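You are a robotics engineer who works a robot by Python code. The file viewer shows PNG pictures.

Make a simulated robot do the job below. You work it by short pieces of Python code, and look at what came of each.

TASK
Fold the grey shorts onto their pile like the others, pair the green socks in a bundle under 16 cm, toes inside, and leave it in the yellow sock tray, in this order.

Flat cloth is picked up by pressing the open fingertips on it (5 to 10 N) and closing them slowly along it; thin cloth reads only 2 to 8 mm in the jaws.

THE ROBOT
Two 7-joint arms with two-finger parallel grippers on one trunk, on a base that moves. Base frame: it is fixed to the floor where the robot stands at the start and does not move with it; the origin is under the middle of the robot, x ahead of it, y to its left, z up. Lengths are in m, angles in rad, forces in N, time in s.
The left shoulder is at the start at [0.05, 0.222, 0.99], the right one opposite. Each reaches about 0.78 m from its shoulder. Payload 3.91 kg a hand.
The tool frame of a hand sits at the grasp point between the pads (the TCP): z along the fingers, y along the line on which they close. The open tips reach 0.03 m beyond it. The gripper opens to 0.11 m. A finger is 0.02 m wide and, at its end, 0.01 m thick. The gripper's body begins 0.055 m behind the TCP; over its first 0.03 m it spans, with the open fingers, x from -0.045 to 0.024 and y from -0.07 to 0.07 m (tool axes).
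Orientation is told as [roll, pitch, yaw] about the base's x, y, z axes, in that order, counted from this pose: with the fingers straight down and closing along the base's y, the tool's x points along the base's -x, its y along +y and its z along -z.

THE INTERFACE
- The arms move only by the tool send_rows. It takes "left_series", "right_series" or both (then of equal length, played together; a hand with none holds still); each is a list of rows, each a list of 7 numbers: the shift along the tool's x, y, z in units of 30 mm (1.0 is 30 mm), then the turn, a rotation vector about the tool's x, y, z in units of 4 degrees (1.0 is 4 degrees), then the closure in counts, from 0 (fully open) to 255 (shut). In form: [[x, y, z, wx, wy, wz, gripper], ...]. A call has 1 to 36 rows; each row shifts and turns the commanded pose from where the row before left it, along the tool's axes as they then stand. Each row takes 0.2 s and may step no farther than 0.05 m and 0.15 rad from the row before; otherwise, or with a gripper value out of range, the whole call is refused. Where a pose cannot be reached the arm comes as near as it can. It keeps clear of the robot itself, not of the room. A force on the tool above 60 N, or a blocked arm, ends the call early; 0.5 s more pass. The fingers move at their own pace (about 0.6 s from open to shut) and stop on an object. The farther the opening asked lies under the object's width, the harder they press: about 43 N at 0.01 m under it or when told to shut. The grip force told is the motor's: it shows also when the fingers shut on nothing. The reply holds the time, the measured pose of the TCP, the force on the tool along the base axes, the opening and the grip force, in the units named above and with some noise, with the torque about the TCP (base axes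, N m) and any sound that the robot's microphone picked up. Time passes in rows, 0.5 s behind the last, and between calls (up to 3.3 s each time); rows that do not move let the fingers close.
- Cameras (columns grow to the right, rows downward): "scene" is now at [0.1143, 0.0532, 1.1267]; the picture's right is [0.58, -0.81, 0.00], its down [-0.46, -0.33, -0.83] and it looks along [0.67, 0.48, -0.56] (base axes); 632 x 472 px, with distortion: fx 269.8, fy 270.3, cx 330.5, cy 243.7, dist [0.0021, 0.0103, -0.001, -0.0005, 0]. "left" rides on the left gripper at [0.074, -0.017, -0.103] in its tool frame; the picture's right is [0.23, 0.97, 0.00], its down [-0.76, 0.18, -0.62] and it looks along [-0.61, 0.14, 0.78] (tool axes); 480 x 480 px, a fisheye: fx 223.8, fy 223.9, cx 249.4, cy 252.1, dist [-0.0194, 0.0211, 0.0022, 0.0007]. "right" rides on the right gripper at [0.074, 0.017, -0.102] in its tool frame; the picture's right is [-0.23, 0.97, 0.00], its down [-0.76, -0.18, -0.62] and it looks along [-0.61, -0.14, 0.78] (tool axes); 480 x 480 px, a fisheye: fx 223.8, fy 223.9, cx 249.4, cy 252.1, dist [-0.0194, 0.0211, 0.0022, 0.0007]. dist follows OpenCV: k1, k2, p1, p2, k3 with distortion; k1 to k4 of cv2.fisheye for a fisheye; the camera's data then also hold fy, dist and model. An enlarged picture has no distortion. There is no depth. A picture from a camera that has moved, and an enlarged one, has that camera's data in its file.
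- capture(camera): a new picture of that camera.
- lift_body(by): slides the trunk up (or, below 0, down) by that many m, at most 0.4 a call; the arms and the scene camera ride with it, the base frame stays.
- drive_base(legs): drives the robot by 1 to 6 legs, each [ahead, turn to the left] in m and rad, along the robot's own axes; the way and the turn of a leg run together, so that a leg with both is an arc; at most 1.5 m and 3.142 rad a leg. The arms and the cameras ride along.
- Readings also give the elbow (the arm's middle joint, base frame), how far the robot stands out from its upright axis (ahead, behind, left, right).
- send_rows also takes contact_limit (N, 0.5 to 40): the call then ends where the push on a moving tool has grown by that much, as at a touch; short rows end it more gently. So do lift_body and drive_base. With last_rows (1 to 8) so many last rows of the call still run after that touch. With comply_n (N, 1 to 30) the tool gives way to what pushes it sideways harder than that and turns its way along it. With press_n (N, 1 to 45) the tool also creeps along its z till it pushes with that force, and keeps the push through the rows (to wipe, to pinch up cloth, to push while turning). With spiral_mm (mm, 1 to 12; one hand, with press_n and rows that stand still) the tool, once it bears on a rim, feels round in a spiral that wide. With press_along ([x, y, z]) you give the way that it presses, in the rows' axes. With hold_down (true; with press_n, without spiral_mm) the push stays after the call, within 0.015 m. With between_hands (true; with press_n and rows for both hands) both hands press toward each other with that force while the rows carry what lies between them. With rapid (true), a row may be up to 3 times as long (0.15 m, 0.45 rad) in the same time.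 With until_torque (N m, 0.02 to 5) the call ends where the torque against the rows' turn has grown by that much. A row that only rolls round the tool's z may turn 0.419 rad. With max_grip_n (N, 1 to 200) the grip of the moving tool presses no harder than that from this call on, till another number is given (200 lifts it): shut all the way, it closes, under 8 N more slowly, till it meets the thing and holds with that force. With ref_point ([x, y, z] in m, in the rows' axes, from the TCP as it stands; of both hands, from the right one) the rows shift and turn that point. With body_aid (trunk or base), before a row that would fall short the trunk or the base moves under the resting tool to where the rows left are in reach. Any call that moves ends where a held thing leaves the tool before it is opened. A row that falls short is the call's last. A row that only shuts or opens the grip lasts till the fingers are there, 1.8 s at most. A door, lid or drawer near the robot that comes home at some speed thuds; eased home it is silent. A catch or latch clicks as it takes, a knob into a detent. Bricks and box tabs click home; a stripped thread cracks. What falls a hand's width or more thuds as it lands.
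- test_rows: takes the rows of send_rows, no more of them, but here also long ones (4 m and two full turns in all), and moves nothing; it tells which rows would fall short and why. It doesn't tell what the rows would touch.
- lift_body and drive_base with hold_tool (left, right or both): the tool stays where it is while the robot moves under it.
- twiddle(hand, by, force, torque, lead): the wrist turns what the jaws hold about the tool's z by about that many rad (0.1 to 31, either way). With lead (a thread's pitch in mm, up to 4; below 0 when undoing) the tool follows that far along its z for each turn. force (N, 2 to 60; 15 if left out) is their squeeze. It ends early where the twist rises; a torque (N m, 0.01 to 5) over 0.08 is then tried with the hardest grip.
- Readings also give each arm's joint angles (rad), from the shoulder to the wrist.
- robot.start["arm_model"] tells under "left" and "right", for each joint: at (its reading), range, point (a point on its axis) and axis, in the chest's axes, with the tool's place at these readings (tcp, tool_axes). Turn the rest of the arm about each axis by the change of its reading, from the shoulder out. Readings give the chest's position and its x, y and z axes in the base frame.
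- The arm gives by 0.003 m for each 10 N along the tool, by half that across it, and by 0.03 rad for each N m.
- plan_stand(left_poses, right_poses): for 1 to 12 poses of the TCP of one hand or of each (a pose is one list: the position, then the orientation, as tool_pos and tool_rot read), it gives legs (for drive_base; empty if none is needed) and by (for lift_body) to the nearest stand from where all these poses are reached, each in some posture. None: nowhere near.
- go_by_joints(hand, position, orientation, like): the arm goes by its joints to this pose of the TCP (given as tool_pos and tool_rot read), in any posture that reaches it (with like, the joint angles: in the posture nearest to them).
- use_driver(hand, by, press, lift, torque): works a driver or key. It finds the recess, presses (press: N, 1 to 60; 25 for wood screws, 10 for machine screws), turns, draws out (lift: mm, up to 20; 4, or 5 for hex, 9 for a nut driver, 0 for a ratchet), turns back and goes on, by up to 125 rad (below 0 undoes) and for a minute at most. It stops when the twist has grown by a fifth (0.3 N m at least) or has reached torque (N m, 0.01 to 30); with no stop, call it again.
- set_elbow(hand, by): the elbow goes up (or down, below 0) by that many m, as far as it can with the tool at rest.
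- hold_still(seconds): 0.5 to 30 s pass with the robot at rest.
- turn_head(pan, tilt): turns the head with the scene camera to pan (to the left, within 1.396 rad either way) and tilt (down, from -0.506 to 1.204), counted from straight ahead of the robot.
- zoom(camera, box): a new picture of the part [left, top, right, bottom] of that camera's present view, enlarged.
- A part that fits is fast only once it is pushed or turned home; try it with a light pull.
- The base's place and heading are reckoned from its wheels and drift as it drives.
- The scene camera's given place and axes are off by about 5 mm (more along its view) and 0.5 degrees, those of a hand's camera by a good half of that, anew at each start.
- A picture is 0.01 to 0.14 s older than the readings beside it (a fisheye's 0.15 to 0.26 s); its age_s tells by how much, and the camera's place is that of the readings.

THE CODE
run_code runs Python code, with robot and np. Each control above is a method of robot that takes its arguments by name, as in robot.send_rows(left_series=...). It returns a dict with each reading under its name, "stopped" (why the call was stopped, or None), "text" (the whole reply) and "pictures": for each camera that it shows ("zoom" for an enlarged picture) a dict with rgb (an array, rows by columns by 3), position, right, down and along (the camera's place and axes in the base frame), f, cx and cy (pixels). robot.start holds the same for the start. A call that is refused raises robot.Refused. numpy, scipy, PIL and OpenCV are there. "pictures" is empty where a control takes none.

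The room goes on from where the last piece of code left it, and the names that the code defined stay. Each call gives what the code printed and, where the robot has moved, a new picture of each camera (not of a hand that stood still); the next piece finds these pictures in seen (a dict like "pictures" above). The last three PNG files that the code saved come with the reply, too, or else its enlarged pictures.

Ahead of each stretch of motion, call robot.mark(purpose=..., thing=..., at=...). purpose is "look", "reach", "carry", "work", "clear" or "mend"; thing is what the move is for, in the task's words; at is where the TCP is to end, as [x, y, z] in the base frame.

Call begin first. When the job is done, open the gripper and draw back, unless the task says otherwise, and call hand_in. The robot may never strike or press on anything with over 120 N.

Request:
begin()

```text
The code runs in /workdir/runs/start0.
clock: 0.0
left_tool_pos: [0.3352, 0.3777, 1.0469]
left_tool_rot: [-0.007, -0.002, 0.007]
left_force: [0.0, 0.0, 0.0]
left_wrist_torque: [0.0, 0.0, 0.0]
left_gripper_width: 0.11
left_gripper_force: 0.0
left_joint angles: [-0.023, 2.142, 0.431, 1.74, 2.227, -1.803, 0.393]
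left_elbow: [0.072, 0.468, 1.158]
right_tool_pos: [0.4643, 0.0199, 1.1085]
right_tool_rot: [0.0, 0.002, -0.002]
right_force: [0.0, 0.0, 0.0]
right_wrist_torque: [0.0, 0.0, 0.0]
right_gripper_width: 0.11
right_gripper_force: 0.0
right_joint angles: [2.412, -0.206, -2.232, 0.611, 2.674, -1.869, 0.696]
right_elbow: [0.251, -0.146, 1.197]
trunk travel left (down, up): [-0.232, 0.25]
robot x, y, heading: [-0.0035, -0.0029, -0.004]
stands out: [0.51, 0.29, 0.54, 0.29]
chest position: [-0.0, -0.0, 0.9901]
chest axes: [[1.0, 0.0, 0.0], [0.0, 1.0, 0.0], [0.0, 0.0, 1.0]]
head pan, tilt: [0.621, 0.597]
at 0 s; pictures: scene, right, left
```

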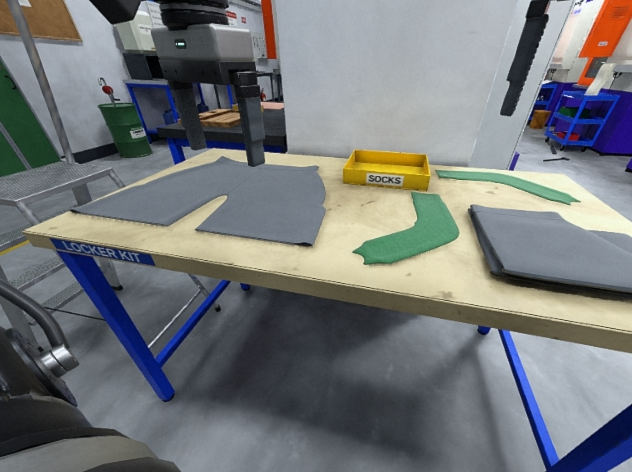

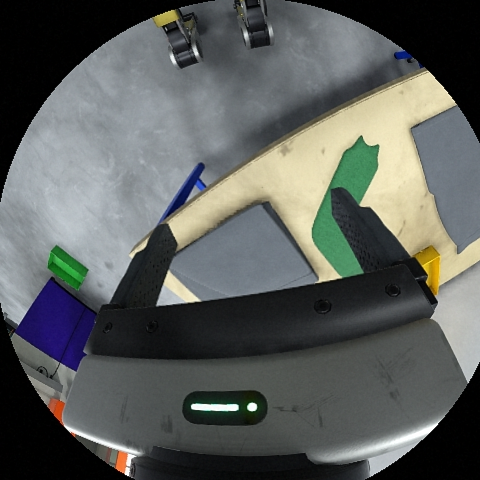

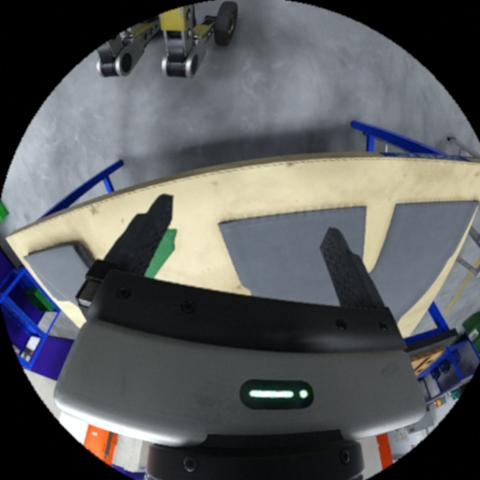

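```python
import numpy as np, cv2, json
from PIL import Image
print(robot.start.keys())
for k,v in robot.start.items():
    if k not in ('pictures','text'): print(k, v)
for c,p in robot.start['pictures'].items():
    print(c, {k:(v if k!='rgb' else v.shape) for k,v in p.items()})
z=robot.zoom(camera='scene', box=[40,120,350,300])
Image.fromarray(z['pictures']['zoom']['rgb']).save('z1.png')
print({k:(v if k!='rgb' else v.shape) for k,v in z['pictures']['zoom'].items()})
z=robot.zoom(camera='scene', box=[320,130,632,330])
Image.fromarray(z['pictures']['zoom']['rgb']).save('z2.png')
z=robot.zoom(camera='scene', box=[452,180,632,315])
Image.fromarray(z['pictures']['zoom']['rgb']).save('z3.png')
```

```text
dict_keys(['stopped', 'text', 'clock', 'left_tool_pos', 'left_tool_rot', 'left_force', 'left_wrist_torque', 'left_gripper_width', 'left_gripper_force', 'left_joint angles', 'left_elbow', 'right_tool_pos', 'right_tool_rot', 'right_force', 'right_wrist_torque', 'right_gripper_width', 'right_gripper_force', 'right_joint angles', 'right_elbow', 'trunk travel left (down, up)', 'robot x, y, heading', 'stands out', 'chest position', 'chest axes', 'head pan, tilt', 'pictures', 'arm_model'])
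stopped None
clock 0.0
left_tool_pos [0.3352, 0.3777, 1.0469]
left_tool_rot [-0.007, -0.002, 0.007]
left_force [0.0, 0.0, 0.0]
left_wrist_torque [0.0, 0.0, 0.0]
left_gripper_width 0.11
left_gripper_force 0.0
left_joint angles [-0.023, 2.142, 0.431, 1.74, 2.227, -1.803, 0.393]
left_elbow [0.072, 0.468, 1.158]
right_tool_pos [0.4643, 0.0199, 1.1085]
right_tool_rot [0.0, 0.002, -0.002]
right_force [0.0, 0.0, 0.0]
right_wrist_torque [0.0, 0.0, 0.0]
right_gripper_width 0.11
right_gripper_force 0.0
right_joint angles [2.412, -0.206, -2.232, 0.611, 2.674, -1.869, 0.696]
right_elbow [0.251, -0.146, 1.197]
trunk travel left (down, up) [-0.232, 0.25]
robot x, y, heading [-0.0035, -0.0029, -0.004]
stands out [0.51, 0.29, 0.54, 0.29]
chest position [-0.0, -0.0, 0.9901]
chest axes [[1.0, 0.0, 0.0], [0.0, 1.0, 0.0], [0.0, 0.0, 1.0]]
head pan, tilt [0.621, 0.597]
arm_model {'left': {'at': [-0.02286, 2.14204, 0.43092, 1.74009, 2.22669, -1.80362, 0.3927], 'range': [[-1.15192, 2.96706], [-0.40143, 2.56563], [-2.56563, 2.56563], [0.03491, 2.51327], [-2.86234, 2.86234], [-2.00713, 2.00713], [-3.00197, 3.00197]], 'point': [[0.05, 0.1578, 0.0], [0.05, 0.2222, 0.0], [0.0511, 0.2973, 0.0483], [0.072, 0.4681, 0.1675], [0.1584, 0.4503, 0.2009], [0.3349, 0.379, 0.2468], [0.335, 0.3786, 0.1918]], 'axis': [[0.0, -1.0, 0.0], [0.9997, 0.0, -0.0229], [-0.0124, -0.8412, -0.5406], [0.4, 0.4913, -0.7737], [-0.9012, 0.3644, -0.2346], [-0.376, -0.9266, 0.0054], [-0.0017, 0.0065, 1.0]], 'slides': [False, False, False, False, False, False, False], 'tcp': [0.3352, 0.3777, 0.0568], 'tool_axes': [[-1.0, -0.0072, -0.0016], [-0.0072, 1.0, -0.0065], [0.0017, -0.0065, -1.0]]}, 'right': {'at': [2.41239, -0.2063, -2.23193, 0.61087, 2.6735, -1.86977, 0.69551], 'range': [[-1.15192, 2.96706], [-0.40143, 2.56563], [-2.56563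, 2.56563], [0.03491, 2.51327], [-2.86234, 2.86234], [-2.00713, 2.00713], [-3.00197, 3.00197]], 'point': [[0.05, -0.1578, 0.0], [0.05, -0.2222, 0.0], [0.1082, -0.204, 0.0652], [0.2511, -0.1458, 0.2066], [0.3206, -0.0998, 0.2508], [0.4645, 0.0198, 0.3084], [0.4645, 0.0198, 0.2534]], 'axis': [[0.0, -1.0, 0.0], [0.7457, 0.0, -0.6662], [0.6521, 0.2049, 0.7299], [-0.6724, 0.601, 0.4321], [0.735, 0.6109, 0.2941], [0.6394, -0.7689, -0.001], [-0.001, 0.0004, -1.0]], 'slides': [False, False, False, False, False, False, False], 'tcp': [0.4643, 0.0199, 0.1184], 'tool_axes': [[-1.0, 0.0018, 0.001], [0.0018, 1.0, 0.0004], [-0.001, 0.0004, -1.0]]}}
scene {'position': array([0.1143, 0.0532, 1.1267]), 'right': array([ 0.5826, -0.8127,  0.    ]), 'down': array([-0.4563, -0.3271, -0.8275]), 'along': array([ 0.6725,  0.4821, -0.5615]), 'f': 269.8, 'cx': 330.5, 'cy': 243.7, 'fy': 270.3, 'dist': array([ 0.0021,  0.0103, -0.001 , -0.0005,  0.    ]), 'model': 'radial', 'age_s': 0.091, 'rgb': (472, 632, 3)}
right {'position': array([0.3906, 0.0361, 1.2103]), 'right': array([ 2.298e-01,  9.732e-01, -1.000e-04]), 'down': array([ 0.7616, -0.1798,  0.6225]), 'along': array([ 0.6058, -0.1432, -0.7825]), 'f': 223.8, 'cx': 249.4, 'cy': 252.1, 'fy': 223.9, 'dist': array([-0.0194,  0.0211,  0.0022,  0.0007]), 'model': 'fisheye', 'age_s': 0.252, 'rgb': (480, 480, 3)}
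left {'position': array([0.2612, 0.3611, 1.1498]), 'right': array([-0.2332,  0.9724, -0.0072]), 'down': array([0.7594, 0.1867, 0.6233]), 'along': array([ 0.6074,  0.1399, -0.782 ]), 'f': 223.8, 'cx': 249.4, 'cy': 252.1, 'fy': 223.9, 'dist': array([-0.0194,  0.0211,  0.0022,  0.0007]), 'model': 'fisheye', 'age_s': 0.213, 'rgb': (480, 480, 3)}
{'position': array([0.1143, 0.0532, 1.1267]), 'right': array([ 0.5826, -0.8127,  0.    ]), 'down': array([-0.4563, -0.3271, -0.8275]), 'along': array([ 0.6725,  0.4821, -0.5615]), 'f': 558.9, 'cx': 591.5, 'cy': 305.4, 'age_s': 0.091, 'rgb': (472, 632, 3)}
at 0 s; pictures: z1.png, z2.png, z3.png
```

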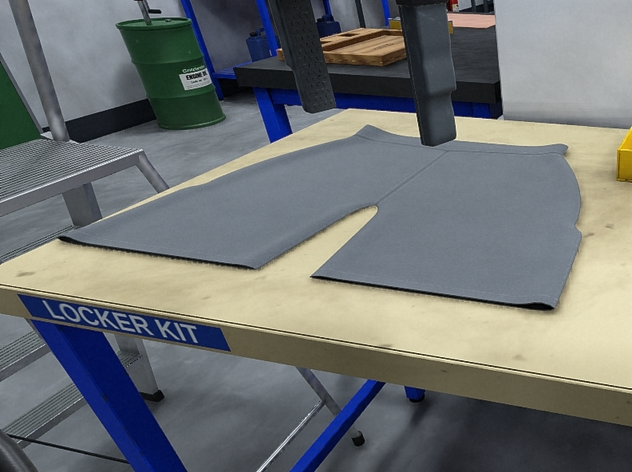

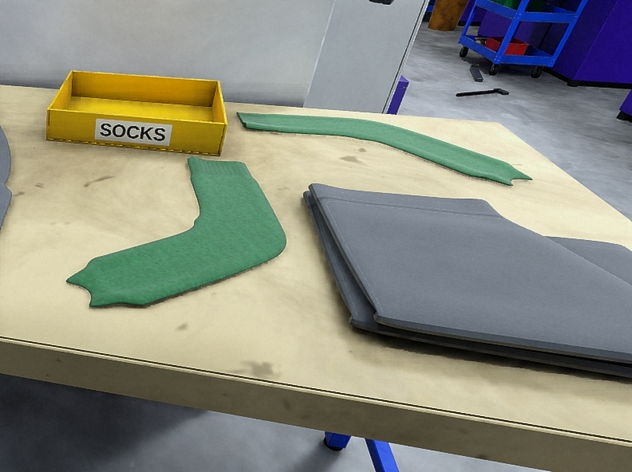

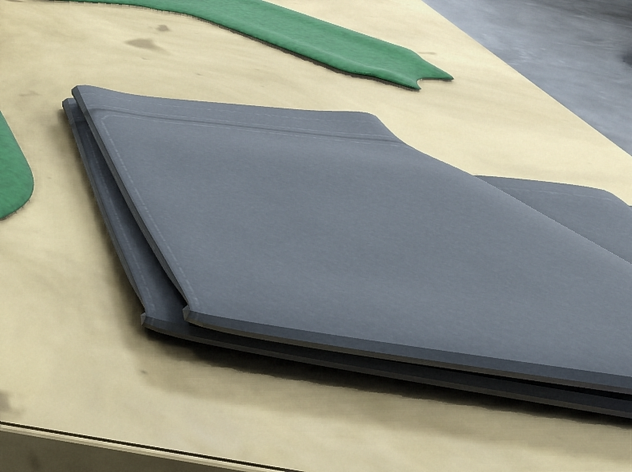

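```python
from scipy.spatial.transform import Rotation as Rot
def cam_R(p): return np.stack([p['right'],p['down'],p['along']],1)
def project(p, P):
    P=np.asarray(P,float); sh=P.shape[:-1]; P=P.reshape(-1,3)
    Q=(P-p['position'])@cam_R(p)
    f=p['f']; fy=p.get('fy',f); d=p.get('dist'); m=p.get('model')
    if m=='fisheye':
        r=np.hypot(Q[:,0],Q[:,1]); th=np.arctan2(r,Q[:,2])
        td=th*(1+d[0]*th**2+d[1]*th**4+d[2]*th**6+d[3]*th**8)
        s=td/np.maximum(r,1e-9); x=Q[:,0]*s; y=Q[:,1]*s
    else:
        z=np.where(Q[:,2]>1e-3,Q[:,2],np.nan)
        x=Q[:,0]/z; y=Q[:,1]/z
        if d is not None:
            r2=x*x+y*y; k=1+d[0]*r2+d[1]*r2**2+d[4]*r2**3
            x,y=x*k+2*d[2]*x*y+d[3]*(r2+2*x*x), y*k+d[2]*(r2+2*y*y)+2*d[3]*x*y
    return np.stack([f*x+p['cx'],fy*y+p['cy']],1).reshape(sh+(2,))
def ray(p,uv):
    uv=np.asarray(uv,float).reshape(-1,1,2)
    K=np.array([[p['f'],0,p['cx']],[0,p.get('fy',p['f']),p['cy']],[0,0,1]])
    if p.get('model')=='fisheye':
        x=(uv[:,0,0]-p['cx'])/p['f']; y=(uv[:,0,1]-p['cy'])/p['fy']; td=np.hypot(x,y); th=td.copy(); d=p['dist']
        for _ in range(20):
            th=th-(th*(1+d[0]*th**2+d[1]*th**4+d[2]*th**6+d[3]*th**8)-td)/(1+3*d[0]*th**2+5*d[1]*th**4+7*d[2]*th**6+9*d[3]*th**8)
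        v=np.stack([np.sin(th)*x/np.maximum(td,1e-9),np.sin(th)*y/np.maximum(td,1e-9),np.cos(th)],1)
    else:
        n=cv2.undistortPoints(uv,K,p.get('dist',np.zeros(5)))[:,0]
        v=np.c_[n,np.ones(len(n))]
    v=v@cam_R(p).T
    return v/np.linalg.norm(v,axis=1,keepdims=True)
def on_plane(p,uv,z):
    v=ray(p,uv); t=(z-p['position'][2])/v[:,2]
    return p['position']+v*t[:,None]
def tri(obs):
    A=np.zeros((3,3));b=np.zeros(3)
    for p,uv in obs:
        v=ray(p,uv)[0]; M=np.eye(3)-np.outer(v,v); A+=M; b+=M@p['position']
    X=np.linalg.solve(A,b)
    return X,[float(np.linalg.norm(project(p,X)-np.array(uv))) for p,uv in obs]
S0=robot.start['pictures']
robot.mark(purpose='look', thing='pile of folded shorts', at=[0.4643,0.0199,1.1085])
r=robot.turn_head(pan=-0.1, tilt=0.7)
print(r['text'])
```

```text
clock: 1.5
left_tool_pos: [0.3352, 0.3777, 1.0469]
left_tool_rot: [-0.007, -0.002, 0.007]
left_force: [0.1, 0.0, 0.0]
left_wrist_torque: [0.0, 0.01, 0.01]
left_gripper_width: 0.11
left_gripper_force: 0.0
left_joint angles: [-0.023, 2.142, 0.431, 1.74, 2.227, -1.803, 0.393]
left_elbow: [0.072, 0.468, 1.158]
right_tool_pos: [0.4643, 0.0199, 1.1085]
right_tool_rot: [0.0, 0.002, -0.002]
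right_force: [0.1, 0.0, 0.1]
right_wrist_torque: [0.0, 0.0, 0.0]
right_gripper_width: 0.11
right_gripper_force: 0.0
right_joint angles: [2.412, -0.206, -2.232, 0.611, 2.674, -1.869, 0.696]
right_elbow: [0.251, -0.146, 1.197]
trunk travel left (down, up): [-0.232, 0.25]
robot x, y, heading: [-0.0035, -0.0029, -0.004]
stands out: [0.51, 0.29, 0.54, 0.29]
chest position: [-0.0, -0.0, 0.9901]
chest axes: [[1.0, 0.0, 0.0], [0.0, 1.0, 0.0], [0.0, 0.0, 1.0]]
head pan, tilt: [-0.101, 0.7]
at 1 s; pictures: scene
```

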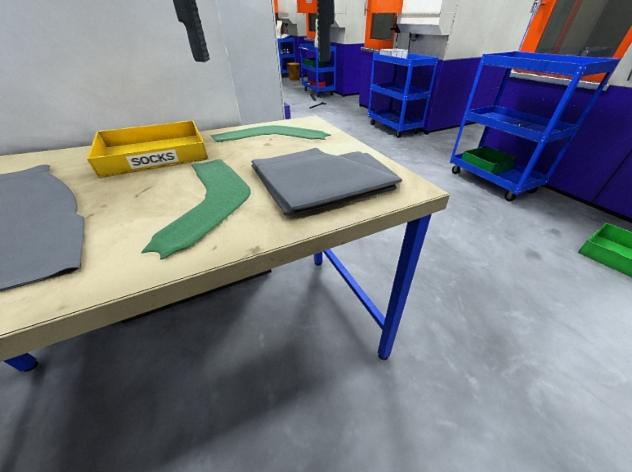

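```python
S1=seen['scene']
print({k:(v if k!='rgb' else v.shape) for k,v in S1.items()})
def zm(cam,box,name):
    z=robot.zoom(camera=cam, box=box)['pictures']['zoom']
    Image.fromarray(z['rgb']).save(name); return z
Zp=zm('scene',[240,125,415,240],'z1.png')
Zr=zm('right',[160,170,340,350],'z2.png')
Zl=zm('left',[10,190,140,320],'z3.png')
```

```text
{'position': array([ 0.1272, -0.0089,  1.1174]), 'right': array([-0.1008, -0.9949,  0.    ]), 'down': array([-0.6411,  0.065 , -0.7647]), 'along': array([ 0.7608, -0.0771, -0.6444]), 'f': 269.8, 'cx': 330.5, 'cy': 243.7, 'fy': 270.3, 'dist': array([ 0.0021,  0.0103, -0.001 , -0.0005,  0.    ]), 'model': 'radial', 'age_s': 0.065, 'rgb': (472, 632, 3)}
at 1 s; pictures: z1.png, z2.png, z3.png
```

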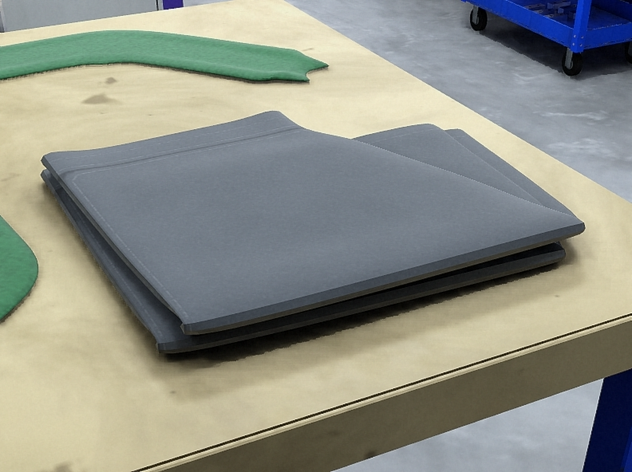

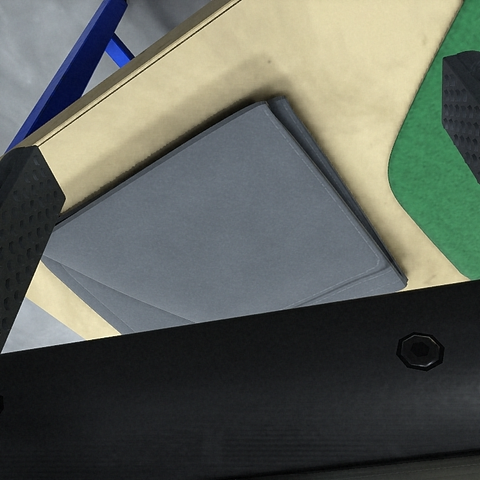

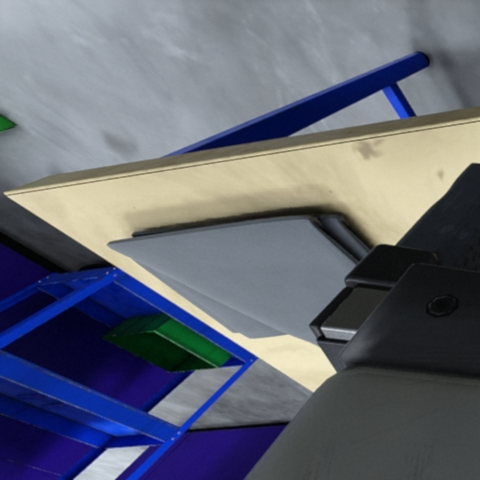

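```python
S0s,S0r,S0l=S0['scene'],S0['right'],S0['left']
print('toe tip', tri([(S0s,(352,252)),(S1,(141,252)),(S0r,(379,146))]))
print('toe tip2', tri([(S0s,(364,264)),(S1,(161,259)),(S0r,(361,135))]))
print('hem corner', tri([(S0s,(313,245)),(S1,(80,268)),(S0r,(411,129)),(S0l,(219,224))]))
print('hem inner', tri([(S0s,(195,230)),(S0l,(366,206))]))
print('hem inner2', tri([(S0s,(167,226)),(S0l,(396,204))]))
print('hem outer2', tri([(S0s,(69,210)),(S0l,(478,201))]))
print('table corner', tri([(S1,(448,195)),(S0r,(130,252)),(S0l,(6,238))]))
print('stain', tri([(S0s,(445,295)),(S1,(255,249)),(S0r,(287,149)),(S0l,(95,211))]))
```

```text
toe tip (array([0.50323299, 0.27599185, 0.80483362]), [0.9489118394846793, 2.7258583269551124, 2.1767571199533413])
toe tip2 (array([0.47736636, 0.23329838, 0.80938186]), [1.0240598516120254, 2.122117821870958, 2.1697636443131936])
hem corner (array([0.47176657, 0.35358187, 0.80866664]), [0.5507393148919854, 1.7128682336343382, 1.7727703871728206, 2.293481835813727])
hem inner (array([0.36596714, 0.60818639, 0.80724656]), [1.991594993705276, 2.1127406570051295])
hem inner2 (array([0.33814057, 0.67232383, 0.80868106]), [2.7747027090037037, 2.657078593828164])
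hem outer2 (array([0.23476646, 0.92094843, 0.81450297]), [4.601924306383997, 2.9364280207555407])
table corner (array([ 0.6430676 , -0.33259251,  0.80547742]), [0.9784245875828218, 3.9607137267909662, 3.530722672670466])
stain (array([0.49463625, 0.0867165 , 0.80235403]), [1.7134911177039716, 1.3281214050486645, 3.4786555499976384, 3.0702553870375646])
at 1 s; pictures: none, as the robot has not moved
```

```python
def ortho(p,z,xr,yr,res=0.0015,grid=True,gs=0.1):
    # picture: up = +x, left = +y
    xs=np.arange(xr[1],xr[0],-res); ys=np.arange(yr[1],yr[0],-res)
    X,Y=np.meshgrid(xs,ys,indexing='ij')
    uv=project(p,np.stack([X,Y,np.full_like(X,z)],-1)).astype(np.float32)
    uv=np.nan_to_num(uv,nan=-10)
    im=cv2.remap(p['rgb'],uv[...,0],uv[...,1],cv2.INTER_CUBIC)
    im=np.ascontiguousarray(im)
    if grid: draw_grid(im,xr,yr,res,gs)
    return im
def draw_grid(im,xr,yr,res,gs=0.1):
    ov=im.copy()
    for x in np.arange(np.ceil(xr[0]/gs)*gs,xr[1],gs):
        r=int(round((xr[1]-x)/res)); cv2.line(ov,(0,r),(im.shape[1],r),(255,0,0),1)
    for y in np.arange(np.ceil(yr[0]/gs)*gs,yr[1],gs):
        c=int(round((yr[1]-y)/res)); cv2.line(ov,(c,0),(c,im.shape[0]),(255,0,0),1)
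    im[:]=(0.7*im+0.3*ov).astype(np.uint8)
    for x in np.arange(np.ceil(xr[0]/gs)*gs,xr[1],gs):
        r=int(round((xr[1]-x)/res)); cv2.putText(im,'%.2f'%x,(2,r-2),0,0.4,(255,0,0),1)
    for y in np.arange(np.ceil(yr[0]/gs)*gs,yr[1],gs):
        c=int(round((yr[1]-y)/res)); cv2.putText(im,'%.2f'%y,(c+2,12),0,0.4,(255,0,0),1)
def save(im,n): Image.fromarray(im).save(n)
ZT=0.803
save(ortho(S0s,ZT+0.004,(0.05,1.25),(-0.45,1.35),0.0017),'z1.png')
save(ortho(S1,ZT+0.004,(0.05,1.25),(-0.45,1.35),0.0017),'z2.png')
save(ortho(S0l,ZT+0.004,(0.05,1.25),(-0.45,1.35),0.0017),'z3.png')
```

```text
at 1 s; pictures: z1.png, z2.png, z3.png
```

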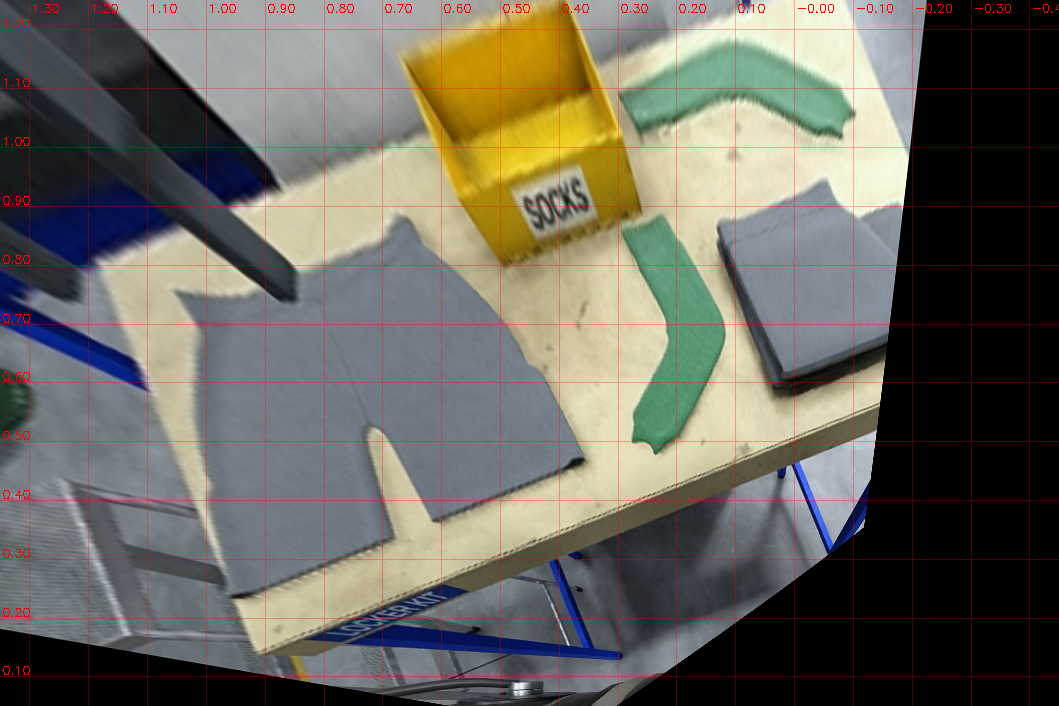

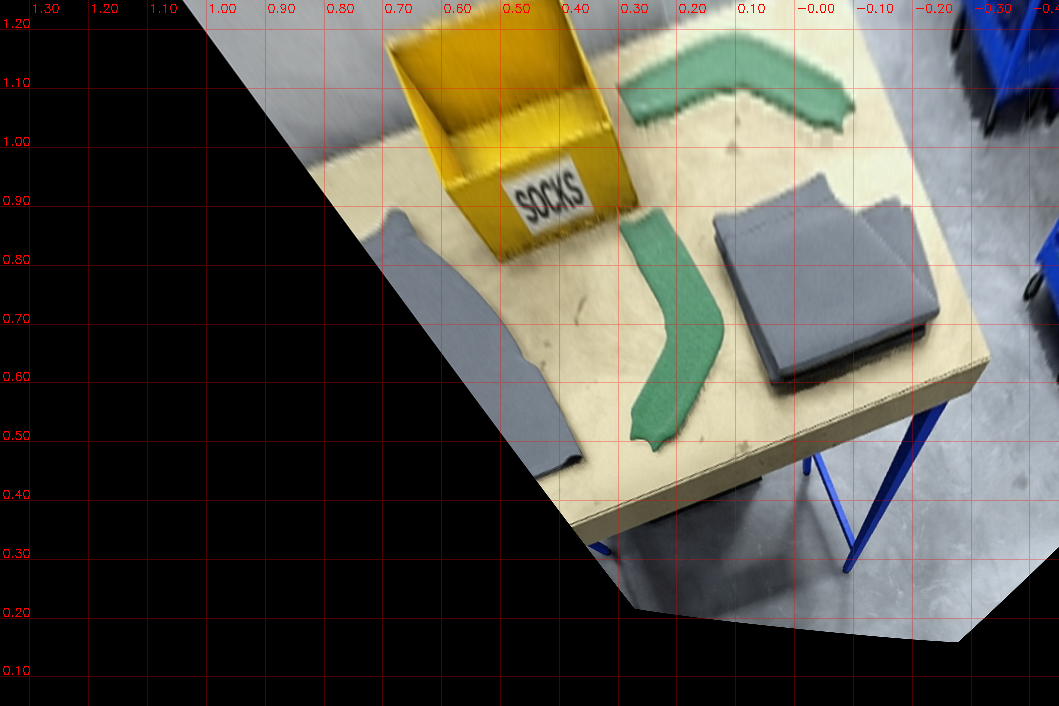

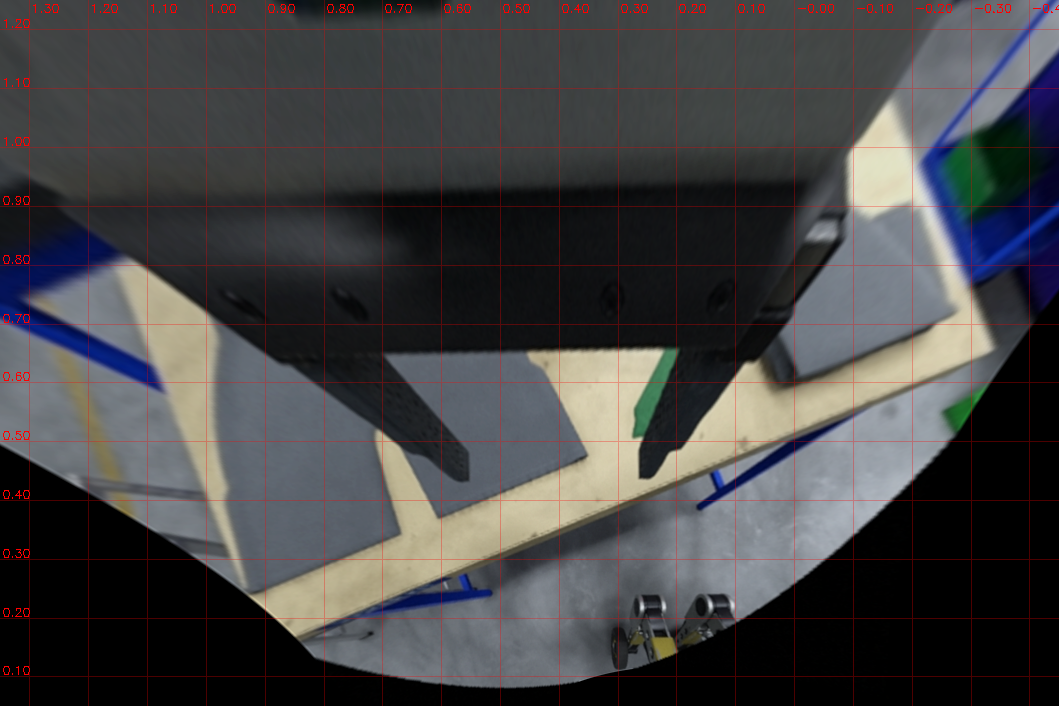

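```python
Za=zm('right',[130,0,310,110],'z1.png')
Zb=zm('left',[80,0,260,110],'z2.png')
Zc=zm('left',[300,90,480,270],'z3.png')
print('knee R',tri([(S0r,(186,55)),(S0l,(115,66))]))
print('knee L',tri([(S0r,(256,36)),(S0l,(178,66))]))
```

```text
knee R (array([ 0.17375802, -0.11718968,  0.41834162]), [2.7588636724497015, 2.701379556323013])
knee L (array([0.17374903, 0.11269654, 0.42511329]), [2.272433412320359, 2.282960940704501])
at 1 s; pictures: z1.png, z2.png, z3.png
```

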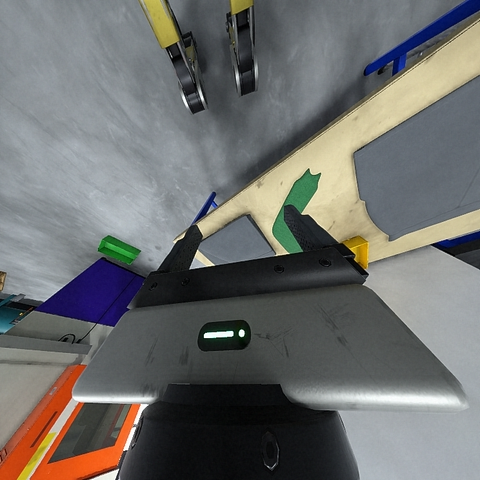

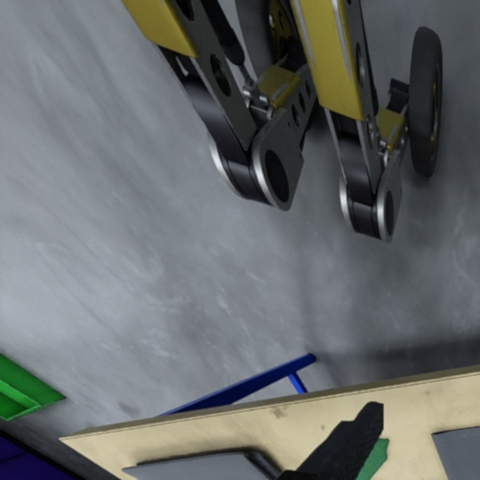

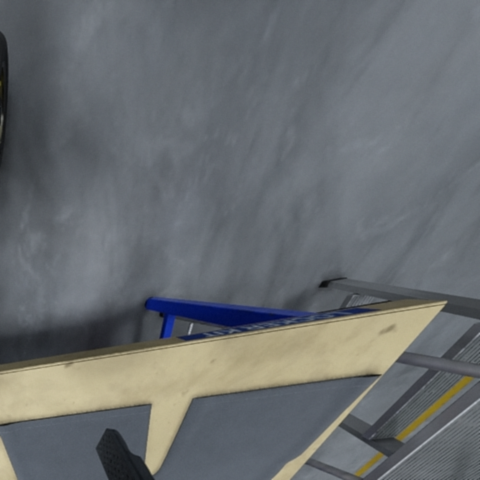

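```python
A=on_plane(S0s,[(23,232)],ZT)[0]; B=on_plane(S1,[(448,195)],ZT)[0]
print(A,B,np.linalg.norm(A-B))
vv=(A-B)/np.linalg.norm(A-B); vv[2]=0; uu=np.array([vv[1],-vv[0],0]); TH=np.arctan2(uu[1],uu[0]); print(TH,np.degrees(TH))
O=np.array([B[0],B[1],0.])   # front right corner
def T2B(u,v,z=0): return O+u*uu+v*vv+np.array([0,0,z])
def B2T(P):
    P=np.asarray(P,float); d=P-O
    return np.stack([d@uu,d@vv,P[...,2]],-1)
def orthoT(p,z,ur,vr,res=0.0015,grid=True,gs=0.1):
    us=np.arange(ur[1],ur[0],-res); vs=np.arange(vr[1],vr[0],-res)
    U,V=np.meshgrid(us,vs,indexing='ij')
    P=O+U[...,None]*uu+V[...,None]*vv; P[...,2]=z
    uv=np.nan_to_num(project(p,P).astype(np.float32),nan=-10)
    im=np.ascontiguousarray(cv2.remap(p['rgb'],uv[...,0],uv[...,1],cv2.INTER_CUBIC))
    if grid: draw_grid(im,ur,vr,res,gs)
    return im
print('robot in T',B2T([0,0,0]))
save(orthoT(S0s,ZT+0.004,(-0.1,0.85),(-0.1,1.45),0.0014),'z1.png')
save(orthoT(Zp,ZT+0.035,(-0.05,0.45),(-0.05,0.5),0.0007,gs=0.05),'z2.png')
save(orthoT(S1,ZT+0.004,(-0.1,0.85),(-0.1,1.0),0.0014),'z3.png')
# pile corners by triangulation
print('pile near-left top', B2T(tri([(S1,(290.5,214)),(S0s,(504,272)),(S0r,(259.5,203))])[0]))
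print('pile far-left top', B2T(tri([(S1,(252,161.5)),(S0s,(472,206)),(S0r,(313,274))])[0]))
for nm,px in [('leg FL foot',(S0s,(169,399))),('leg FR foot',(S1,(384,358)))]:
    print(nm,B2T(on_plane(px[0],[px[1]],0)[0]))
print('ladder foot',B2T(on_plane(Zc,[(325,286)],0)[0]), 'table foot',B2T(on_plane(Zc,[(150,303)],0)[0]))
```

```text
[0.13922373 0.91449388 0.803     ] [ 0.64334146 -0.33252783  0.803     ] 1.3450642461219213
0.38417114162525734 22.01138502584987
robot in T [-0.47181954  0.54940815  0.        ]
pile near-left top [0.06910044 0.35052935 0.82435878]
pile far-left top [0.28090308 0.36432049 0.84810442]
leg FL foot [0.03728589 1.3152001  0.        ]
leg FR foot [0.03842052 0.02597934 0.        ]
ladder foot [0.09686634 2.02695255 0.        ] table foot [0.04893289 1.30819773 0.        ]
at 1 s; pictures: z1.png, z2.png, z3.png
```

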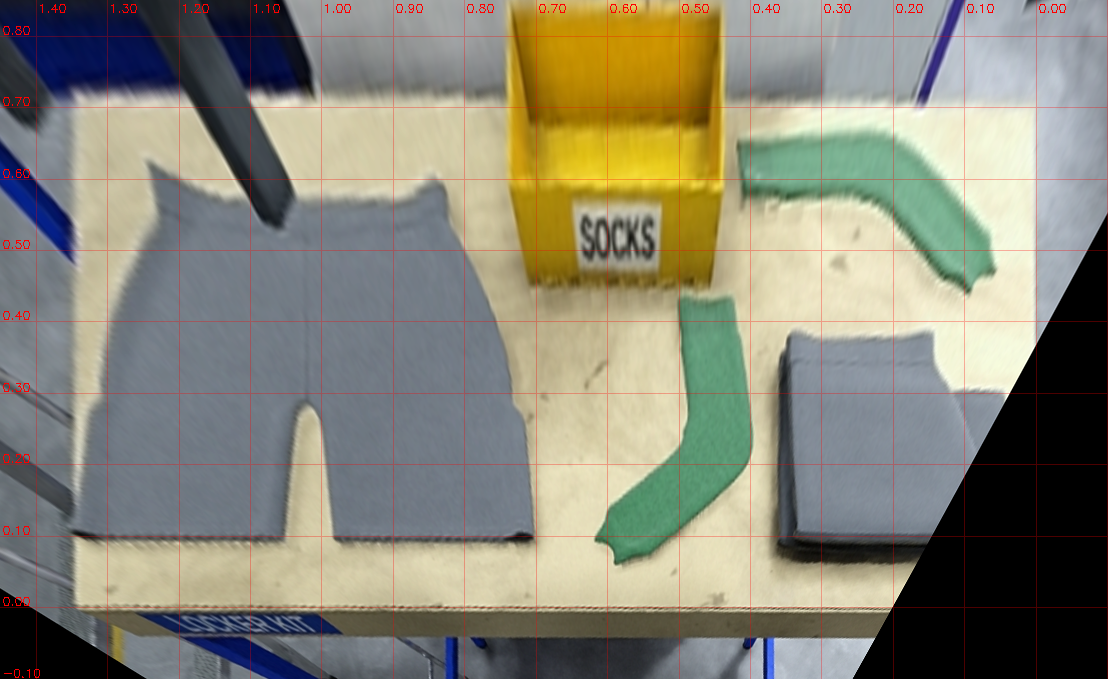

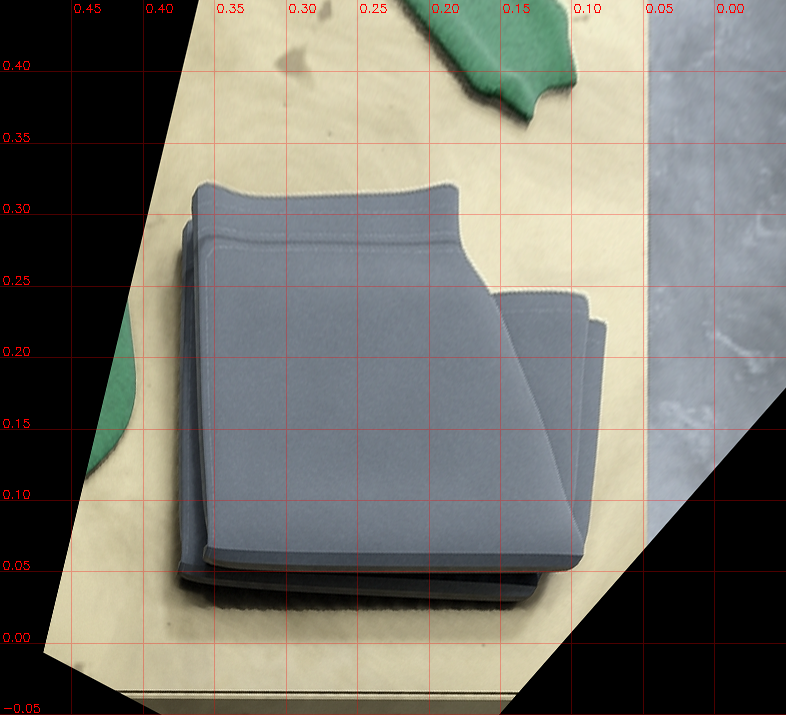

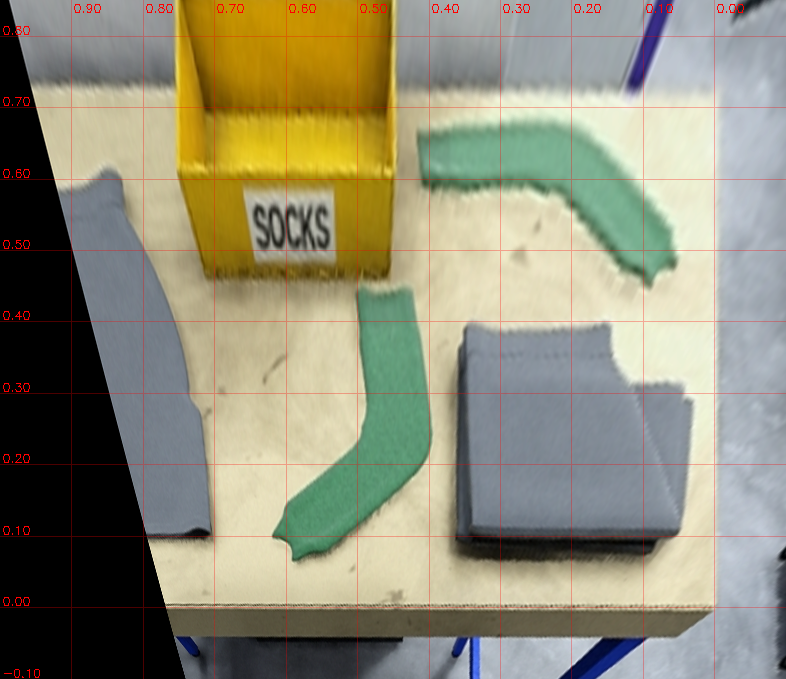

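```python
R0=np.diag([-1.,1.,-1.])
def rpy2R(r): return Rot.from_euler('xyz',r).as_matrix()@R0
def R2rpy(R): return Rot.from_matrix(R@R0.T).as_euler('xyz')
AM=robot.start['arm_model']
print(rpy2R(robot.start['left_tool_rot']).T, AM['left']['tool_axes'])
def poseT(u,v,z,yaw=0,tilt_u=0,tilt_v=0):
    # yaw about z from the table's inward direction; tilt_u: fingers point inward; tilt_v: fingers point to +v
    Rz=Rot.from_euler('z',TH).as_matrix()
    R=Rz@Rot.from_rotvec([tilt_v,-tilt_u,0]).as_matrix()@Rot.from_euler('z',yaw).as_matrix()@R0
    return T2B(u,v,z),R
def pl(P): return [float(x) for x in P[0]]+[float(x) for x in R2rpy(P[1])]
def after_legs(legs,st=(0,0,0)):
    x,y,h=st
    for a,t in legs:
        if abs(t)<1e-6: x+=a*np.cos(h); y+=a*np.sin(h)
        else:
            x+=a/t*(np.sin(h+t)-np.sin(h)); y+=-a/t*(np.cos(h+t)-np.cos(h)); h+=t
    return x,y,h
def show_stand(**k):
    try:
        r=robot.plan_stand(**k)
    except robot.Refused as e:
        print('refused',e); return
    print(r['text'] if isinstance(r,dict) else r)
    if r and r.get('legs') is not None:
        x,y,h=after_legs(r['legs']); print('  stand T',B2T([x,y,0]).round(3),'heading',np.degrees(h-TH).round(1))
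    return r
for u in [0.3,0.4,0.45,0.5,0.55,0.6]:
    print(u); r=show_stand(left_poses=[pl(poseT(u,1.0,0.833))],right_poses=[pl(poseT(u,0.6,0.833))])
```

```text
[[-0.9999735  -0.00699993 -0.002     ]
 [-0.00698577  0.9999511  -0.00699993]
 [ 0.0020489  -0.00698577 -0.9999735 ]] [[-1.0, -0.0072, -0.0016], [-0.0072, 1.0, -0.0065], [0.0017, -0.0065, -1.0]]
0.3
legs: [[0.0, 0.927], [0.375, 0.0], [0.0, -0.665]]
by: 0.0
  stand T [-0.151  0.743  0.   ] heading -7.0
0.4
legs: [[0.0, 1.107], [0.5031, 0.0], [0.0, -0.845]]
by: -0.1
  stand T [-0.095  0.882  0.   ] heading -7.0
0.45
legs: [[0.0, 1.107], [0.5031, 0.0], [0.0, -0.845]]
by: -0.1
  stand T [-0.095  0.882  0.   ] heading -7.0
0.5
legs: None
by: None
0.55
legs: None
by: None
0.6
legs: None
by: None
at 1 s; pictures: scene
```

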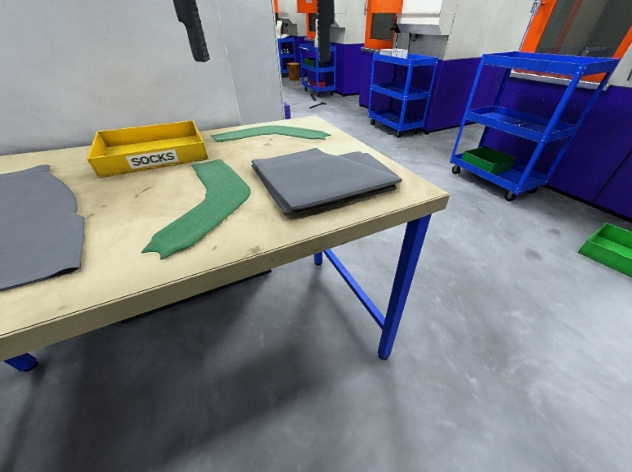

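```python
for u in [0.4,0.45,0.48,0.5,0.52,0.55]:
    print(u); r=show_stand(left_poses=[pl(poseT(u,0.77,0.833))],right_poses=[pl(poseT(u,0.33,0.833))])
for u in [0.5,0.55,0.6,0.65,0.7]:
    print('single',u); r=show_stand(right_poses=[pl(poseT(u,0.6,0.833))])
```

```text
0.4
legs: [[0.0, 0.197], [0.3824, 0.0], [0.0, 0.065]]
by: -0.1
  stand T [-0.096  0.478  0.   ] heading -7.0
0.45
legs: [[0.0, 0.197], [0.3824, 0.0], [0.0, 0.065]]
by: -0.1
  stand T [-0.096  0.478  0.   ] heading -7.0
0.48
legs: None
by: None
0.5
legs: None
by: None
0.52
legs: None
by: None
0.55
legs: None
by: None
single 0.5
legs: [[0.0, 0.785], [0.3182, 0.0], [0.0, 0.785]]
by: -0.1
  stand T [-0.179  0.674  0.   ] heading 67.9
single 0.55
legs: [[0.0, 0.785], [0.3182, 0.0], [0.0, 0.785]]
by: -0.1
  stand T [-0.179  0.674  0.   ] heading 67.9
single 0.6
legs: None
by: None
single 0.65
legs: None
by: None
single 0.7
legs: None
by: None
at 1 s; pictures: scene
```

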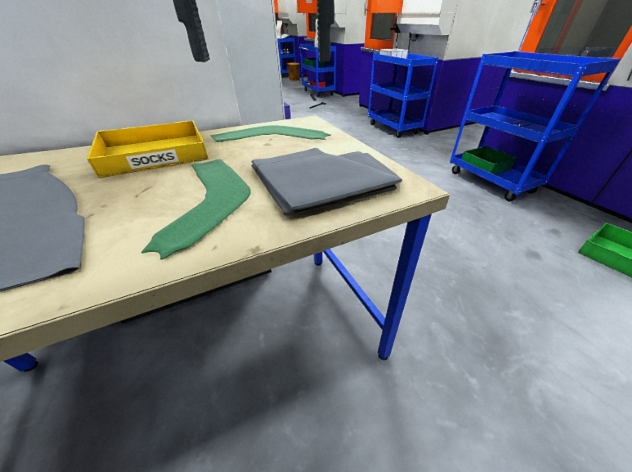

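```python
Zg=zm('scene',[0,0,632,472],'z1.png')
robot.mark(purpose='look', thing='room between my trunk and the table', at=[0.4643,0.0199,1.1085])
r=robot.turn_head(pan=0.75, tilt=1.2)
S2=r['pictures']['scene'] if r['pictures'] else robot.capture(camera='scene')['pictures']['scene']
print({k:(v if k!='rgb' else v.shape) for k,v in S2.items()})
save(cv2.resize(S0s['rgb'][0:200,100:320],None,fx=4,fy=4,interpolation=cv2.INTER_CUBIC),'z1.png')
```

```text
{'position': array([0.0818, 0.039 , 1.0804]), 'right': array([ 0.6821, -0.7313,  0.    ]), 'down': array([-0.6816, -0.6358, -0.3623]), 'along': array([ 0.2649,  0.2471, -0.9321]), 'f': 269.8, 'cx': 330.5, 'cy': 243.7, 'fy': 270.3, 'dist': array([ 0.0021,  0.0103, -0.001 , -0.0005,  0.    ]), 'model': 'radial', 'age_s': 0.063, 'rgb': (472, 632, 3)}
at 3 s; pictures: scene, z1.png
```

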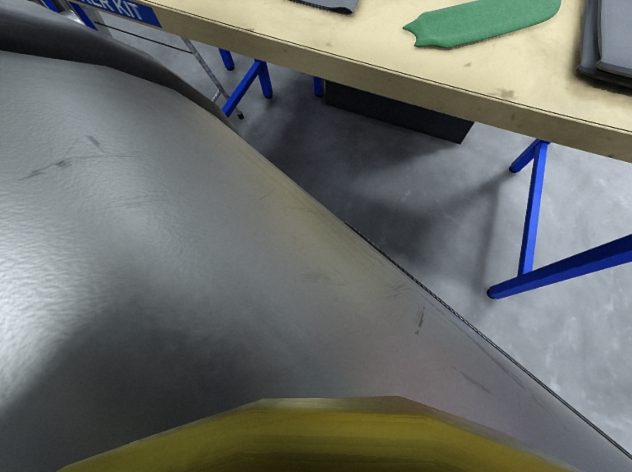

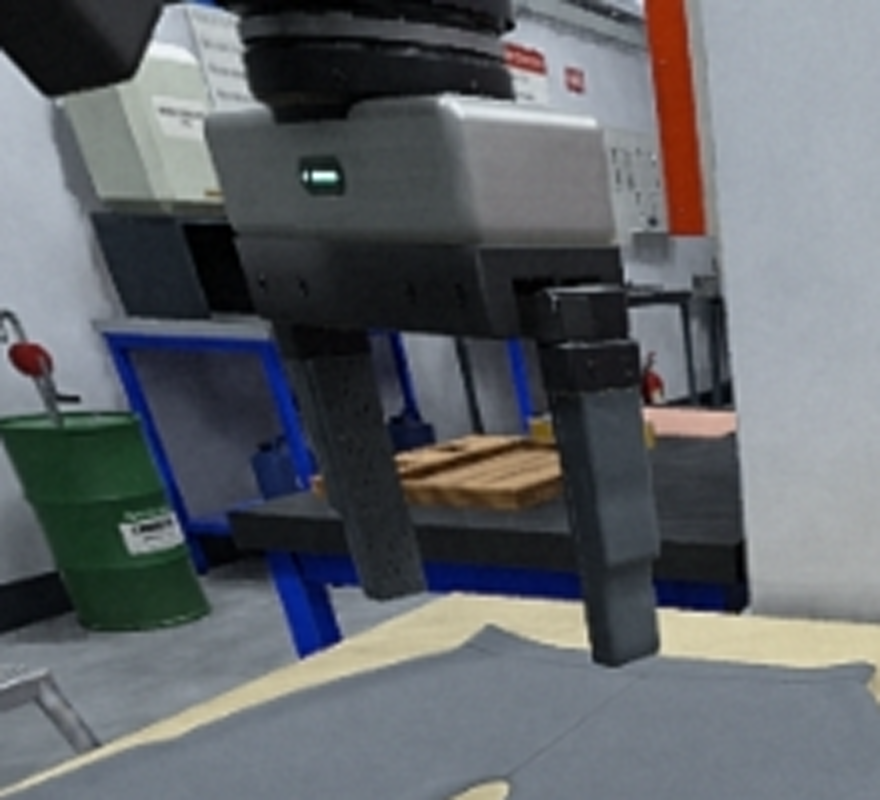

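```python
import time
from scipy.optimize import least_squares
class Arm:
    def __init__(s,side):
        m=AM[side]; s.side=side; s.q0=np.array(m['at']); s.rng=np.array(m['range']); s.pt=np.array(m['point']); s.ax=np.array(m['axis']); s.ax/=np.linalg.norm(s.ax,axis=1,keepdims=True)
        s.tcp=np.array(m['tcp']); U,_,Vt=np.linalg.svd(np.array(m['tool_axes']).T); s.R=U@Vt
        s.K=[np.array([[0,-a[2],a[1]],[a[2],0,-a[0]],[-a[1],a[0],0]]) for a in s.ax]
    def fk(s,q,full=False):
        R=np.eye(3); t=np.zeros(3); pts=[]; axs=[]
        for i in range(7):
            pts.append(R@s.pt[i]+t); axs.append(R@s.ax[i])
            d=q[i]-s.q0[i]; K=s.K[i]; Ri=np.eye(3)+np.sin(d)*K+(1-np.cos(d))*K@K
            t=t+R@(s.pt[i]-Ri@s.pt[i]); R=R@Ri
        p=R@s.tcp+t
        return (p,R@s.R,np.array(pts),np.array(axs)) if full else (p,R@s.R)
    def ik(s,p,R,q,margin=0.03,it=60):
        q=np.clip(np.array(q,float),s.rng[:,0]+margin,s.rng[:,1]-margin)
        for _ in range(it):
            pp,RR,pts,axs=s.fk(q,True)
            e=np.r_[p-pp,0.3*Rot.from_matrix(R@RR.T).as_rotvec()]
            if np.linalg.norm(e)<2e-4: break
            J=np.vstack([np.cross(axs,pp-pts).T,0.3*axs.T])
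            free=np.ones(7,bool)
            for _2 in range(3):
                Jf=J*free
                dq=Jf.T@np.linalg.solve(Jf@Jf.T+2e-4*np.eye(6),e)
                bad=((q<=s.rng[:,0]+margin+1e-9)&(dq<0))|((q>=s.rng[:,1]-margin-1e-9)&(dq>0))
                if not bad.any(): break
                free&=~bad
            n=np.abs(dq).max()
            if n>0.3: dq*=0.3/n
            q=np.clip(q+dq,s.rng[:,0]+margin,s.rng[:,1]-margin)
        pp,RR=s.fk(q)
        return q,float(np.linalg.norm(np.r_[p-pp,0.3*Rot.from_matrix(R@RR.T).as_rotvec()]))
ARM={'left':Arm('left'),'right':Arm('right')}
for sd in ARM:
    a=ARM[sd]; p,R,pts,_=a.fk(np.zeros(7),True); print(sd,pts.round(3).tolist(),p.round(3))
def pin_poses(side,x,y,h,by):
    sg=1 if side=='left' else -1
    out=[]
    Rz=Rot.from_euler('z',h).as_matrix()
    for d in [(1,0,0.3),(0,sg,0.1),(-0.6,sg*0.8,0.1),(0.2,sg*0.3,1),(-0.4,sg*0.3,-1)]:
        d=np.array(d,float); d/=np.linalg.norm(d)
        xx=np.cross([0.3,0.1,1] if abs(d[2])<0.8 else [1,0,0],d); xx/=np.linalg.norm(xx)
        R=np.stack([xx,np.cross(d,xx),d],1)
        p=np.array([0.05,sg*0.222,0.99+by])+d*0.735
        out.append(pl((Rz@p+np.array([x,y,0]),Rz@R)))
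    return out
def probe(ix,iy,ih,by):
    x,y,h=ix*0.075,iy*0.075,np.radians(15*ih)
    r=robot.plan_stand(left_poses=pin_poses('left',x,y,h,by),right_poses=pin_poses('right',x,y,h,by))
    T=B2T([x,y,0]); s='ask u %.3f v %.2f h %.0f by %.2f -> '%(T[0],T[1],np.degrees(h-TH),by)
    if r.get('legs') is None: return s+'None'
    x,y,h=after_legs(r['legs']); T=B2T([x,y,0])
    return s+'u %.3f v %.2f h %.0f by %.2f'%(T[0],T[1],np.degrees(h-TH),r['by'])
t=time.time()
print(probe(1,2,1,0)); print(probe(1,2,3,-0.1)); print(probe(1,2,3,0.1)); print(time.time()-t)
```

```text
left [[0.05, 0.158, 0.0], [0.05, 0.222, 0.0], [0.05, 0.222, -0.089], [0.07, 0.222, -0.298], [0.05, 0.222, -0.39], [0.05, 0.222, -0.586], [0.05, 0.222, -0.641]] [ 0.05   0.222 -0.776]
right [[0.05, -0.158, 0.0], [0.05, -0.222, 0.0], [0.05, -0.222, -0.089], [0.07, -0.222, -0.298], [0.05, -0.222, -0.39], [0.05, -0.222, -0.586], [0.05, -0.222, -0.641]] [ 0.05  -0.222 -0.776]
ask u -0.346 v 0.66 h -7 by 0.00 -> u -0.346 v 0.66 h -7 by 0.00
ask u -0.346 v 0.66 h 23 by -0.10 -> None
ask u -0.346 v 0.66 h 23 by 0.10 -> None
0.32813334465026855
at 3 s; pictures: scene
```

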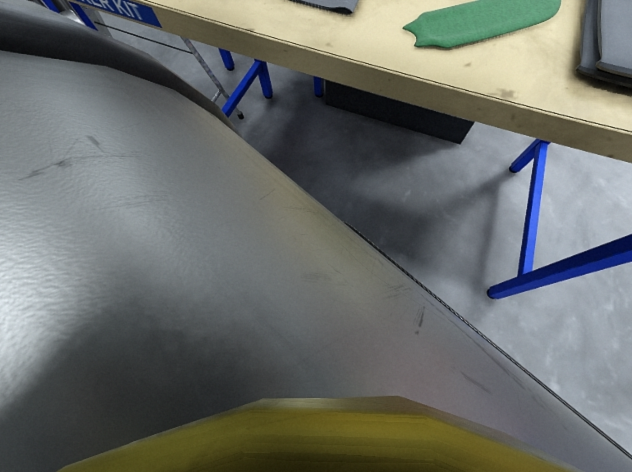

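```python
for ih in range(-6,8): print(probe(0,1,ih,0))
for by in [-0.2,-0.15,-0.1,-0.05,0.05,0.1,0.15,0.2,0.25]: print(probe(0,1,1,by))
```

```text
ask u -0.444 v 0.62 h -112 by 0.00 -> u -0.444 v 0.62 h -112 by 0.00
ask u -0.444 v 0.62 h -97 by 0.00 -> None
ask u -0.444 v 0.62 h -82 by 0.00 -> u -0.444 v 0.62 h -82 by 0.00
ask u -0.444 v 0.62 h -67 by 0.00 -> None
ask u -0.444 v 0.62 h -52 by 0.00 -> u -0.444 v 0.62 h -52 by 0.00
ask u -0.444 v 0.62 h -37 by 0.00 -> u -0.444 v 0.62 h -37 by 0.00
ask u -0.444 v 0.62 h -22 by 0.00 -> u -0.444 v 0.62 h -22 by 0.00
ask u -0.444 v 0.62 h -7 by 0.00 -> u -0.444 v 0.62 h -7 by 0.00
ask u -0.444 v 0.62 h 8 by 0.00 -> u -0.444 v 0.62 h 8 by 0.00
ask u -0.444 v 0.62 h 23 by 0.00 -> None
ask u -0.444 v 0.62 h 38 by 0.00 -> u -0.444 v 0.62 h 38 by 0.00
ask u -0.444 v 0.62 h 53 by 0.00 -> None
ask u -0.444 v 0.62 h 68 by 0.00 -> u -0.444 v 0.62 h 68 by 0.00
ask u -0.444 v 0.62 h 83 by 0.00 -> None
ask u -0.444 v 0.62 h -7 by -0.20 -> u -0.444 v 0.62 h -7 by -0.20
ask u -0.444 v 0.62 h -7 by -0.15 -> None
ask u -0.444 v 0.62 h -7 by -0.10 -> u -0.444 v 0.62 h -7 by -0.10
ask u -0.444 v 0.62 h -7 by -0.05 -> None
ask u -0.444 v 0.62 h -7 by 0.05 -> None
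ask u -0.444 v 0.62 h -7 by 0.10 -> u -0.444 v 0.62 h -7 by 0.10
ask u -0.444 v 0.62 h -7 by 0.15 -> None
ask u -0.444 v 0.62 h -7 by 0.20 -> u -0.444 v 0.62 h -7 by 0.20
ask u -0.444 v 0.62 h -7 by 0.25 -> None
at 3 s; pictures: scene
```

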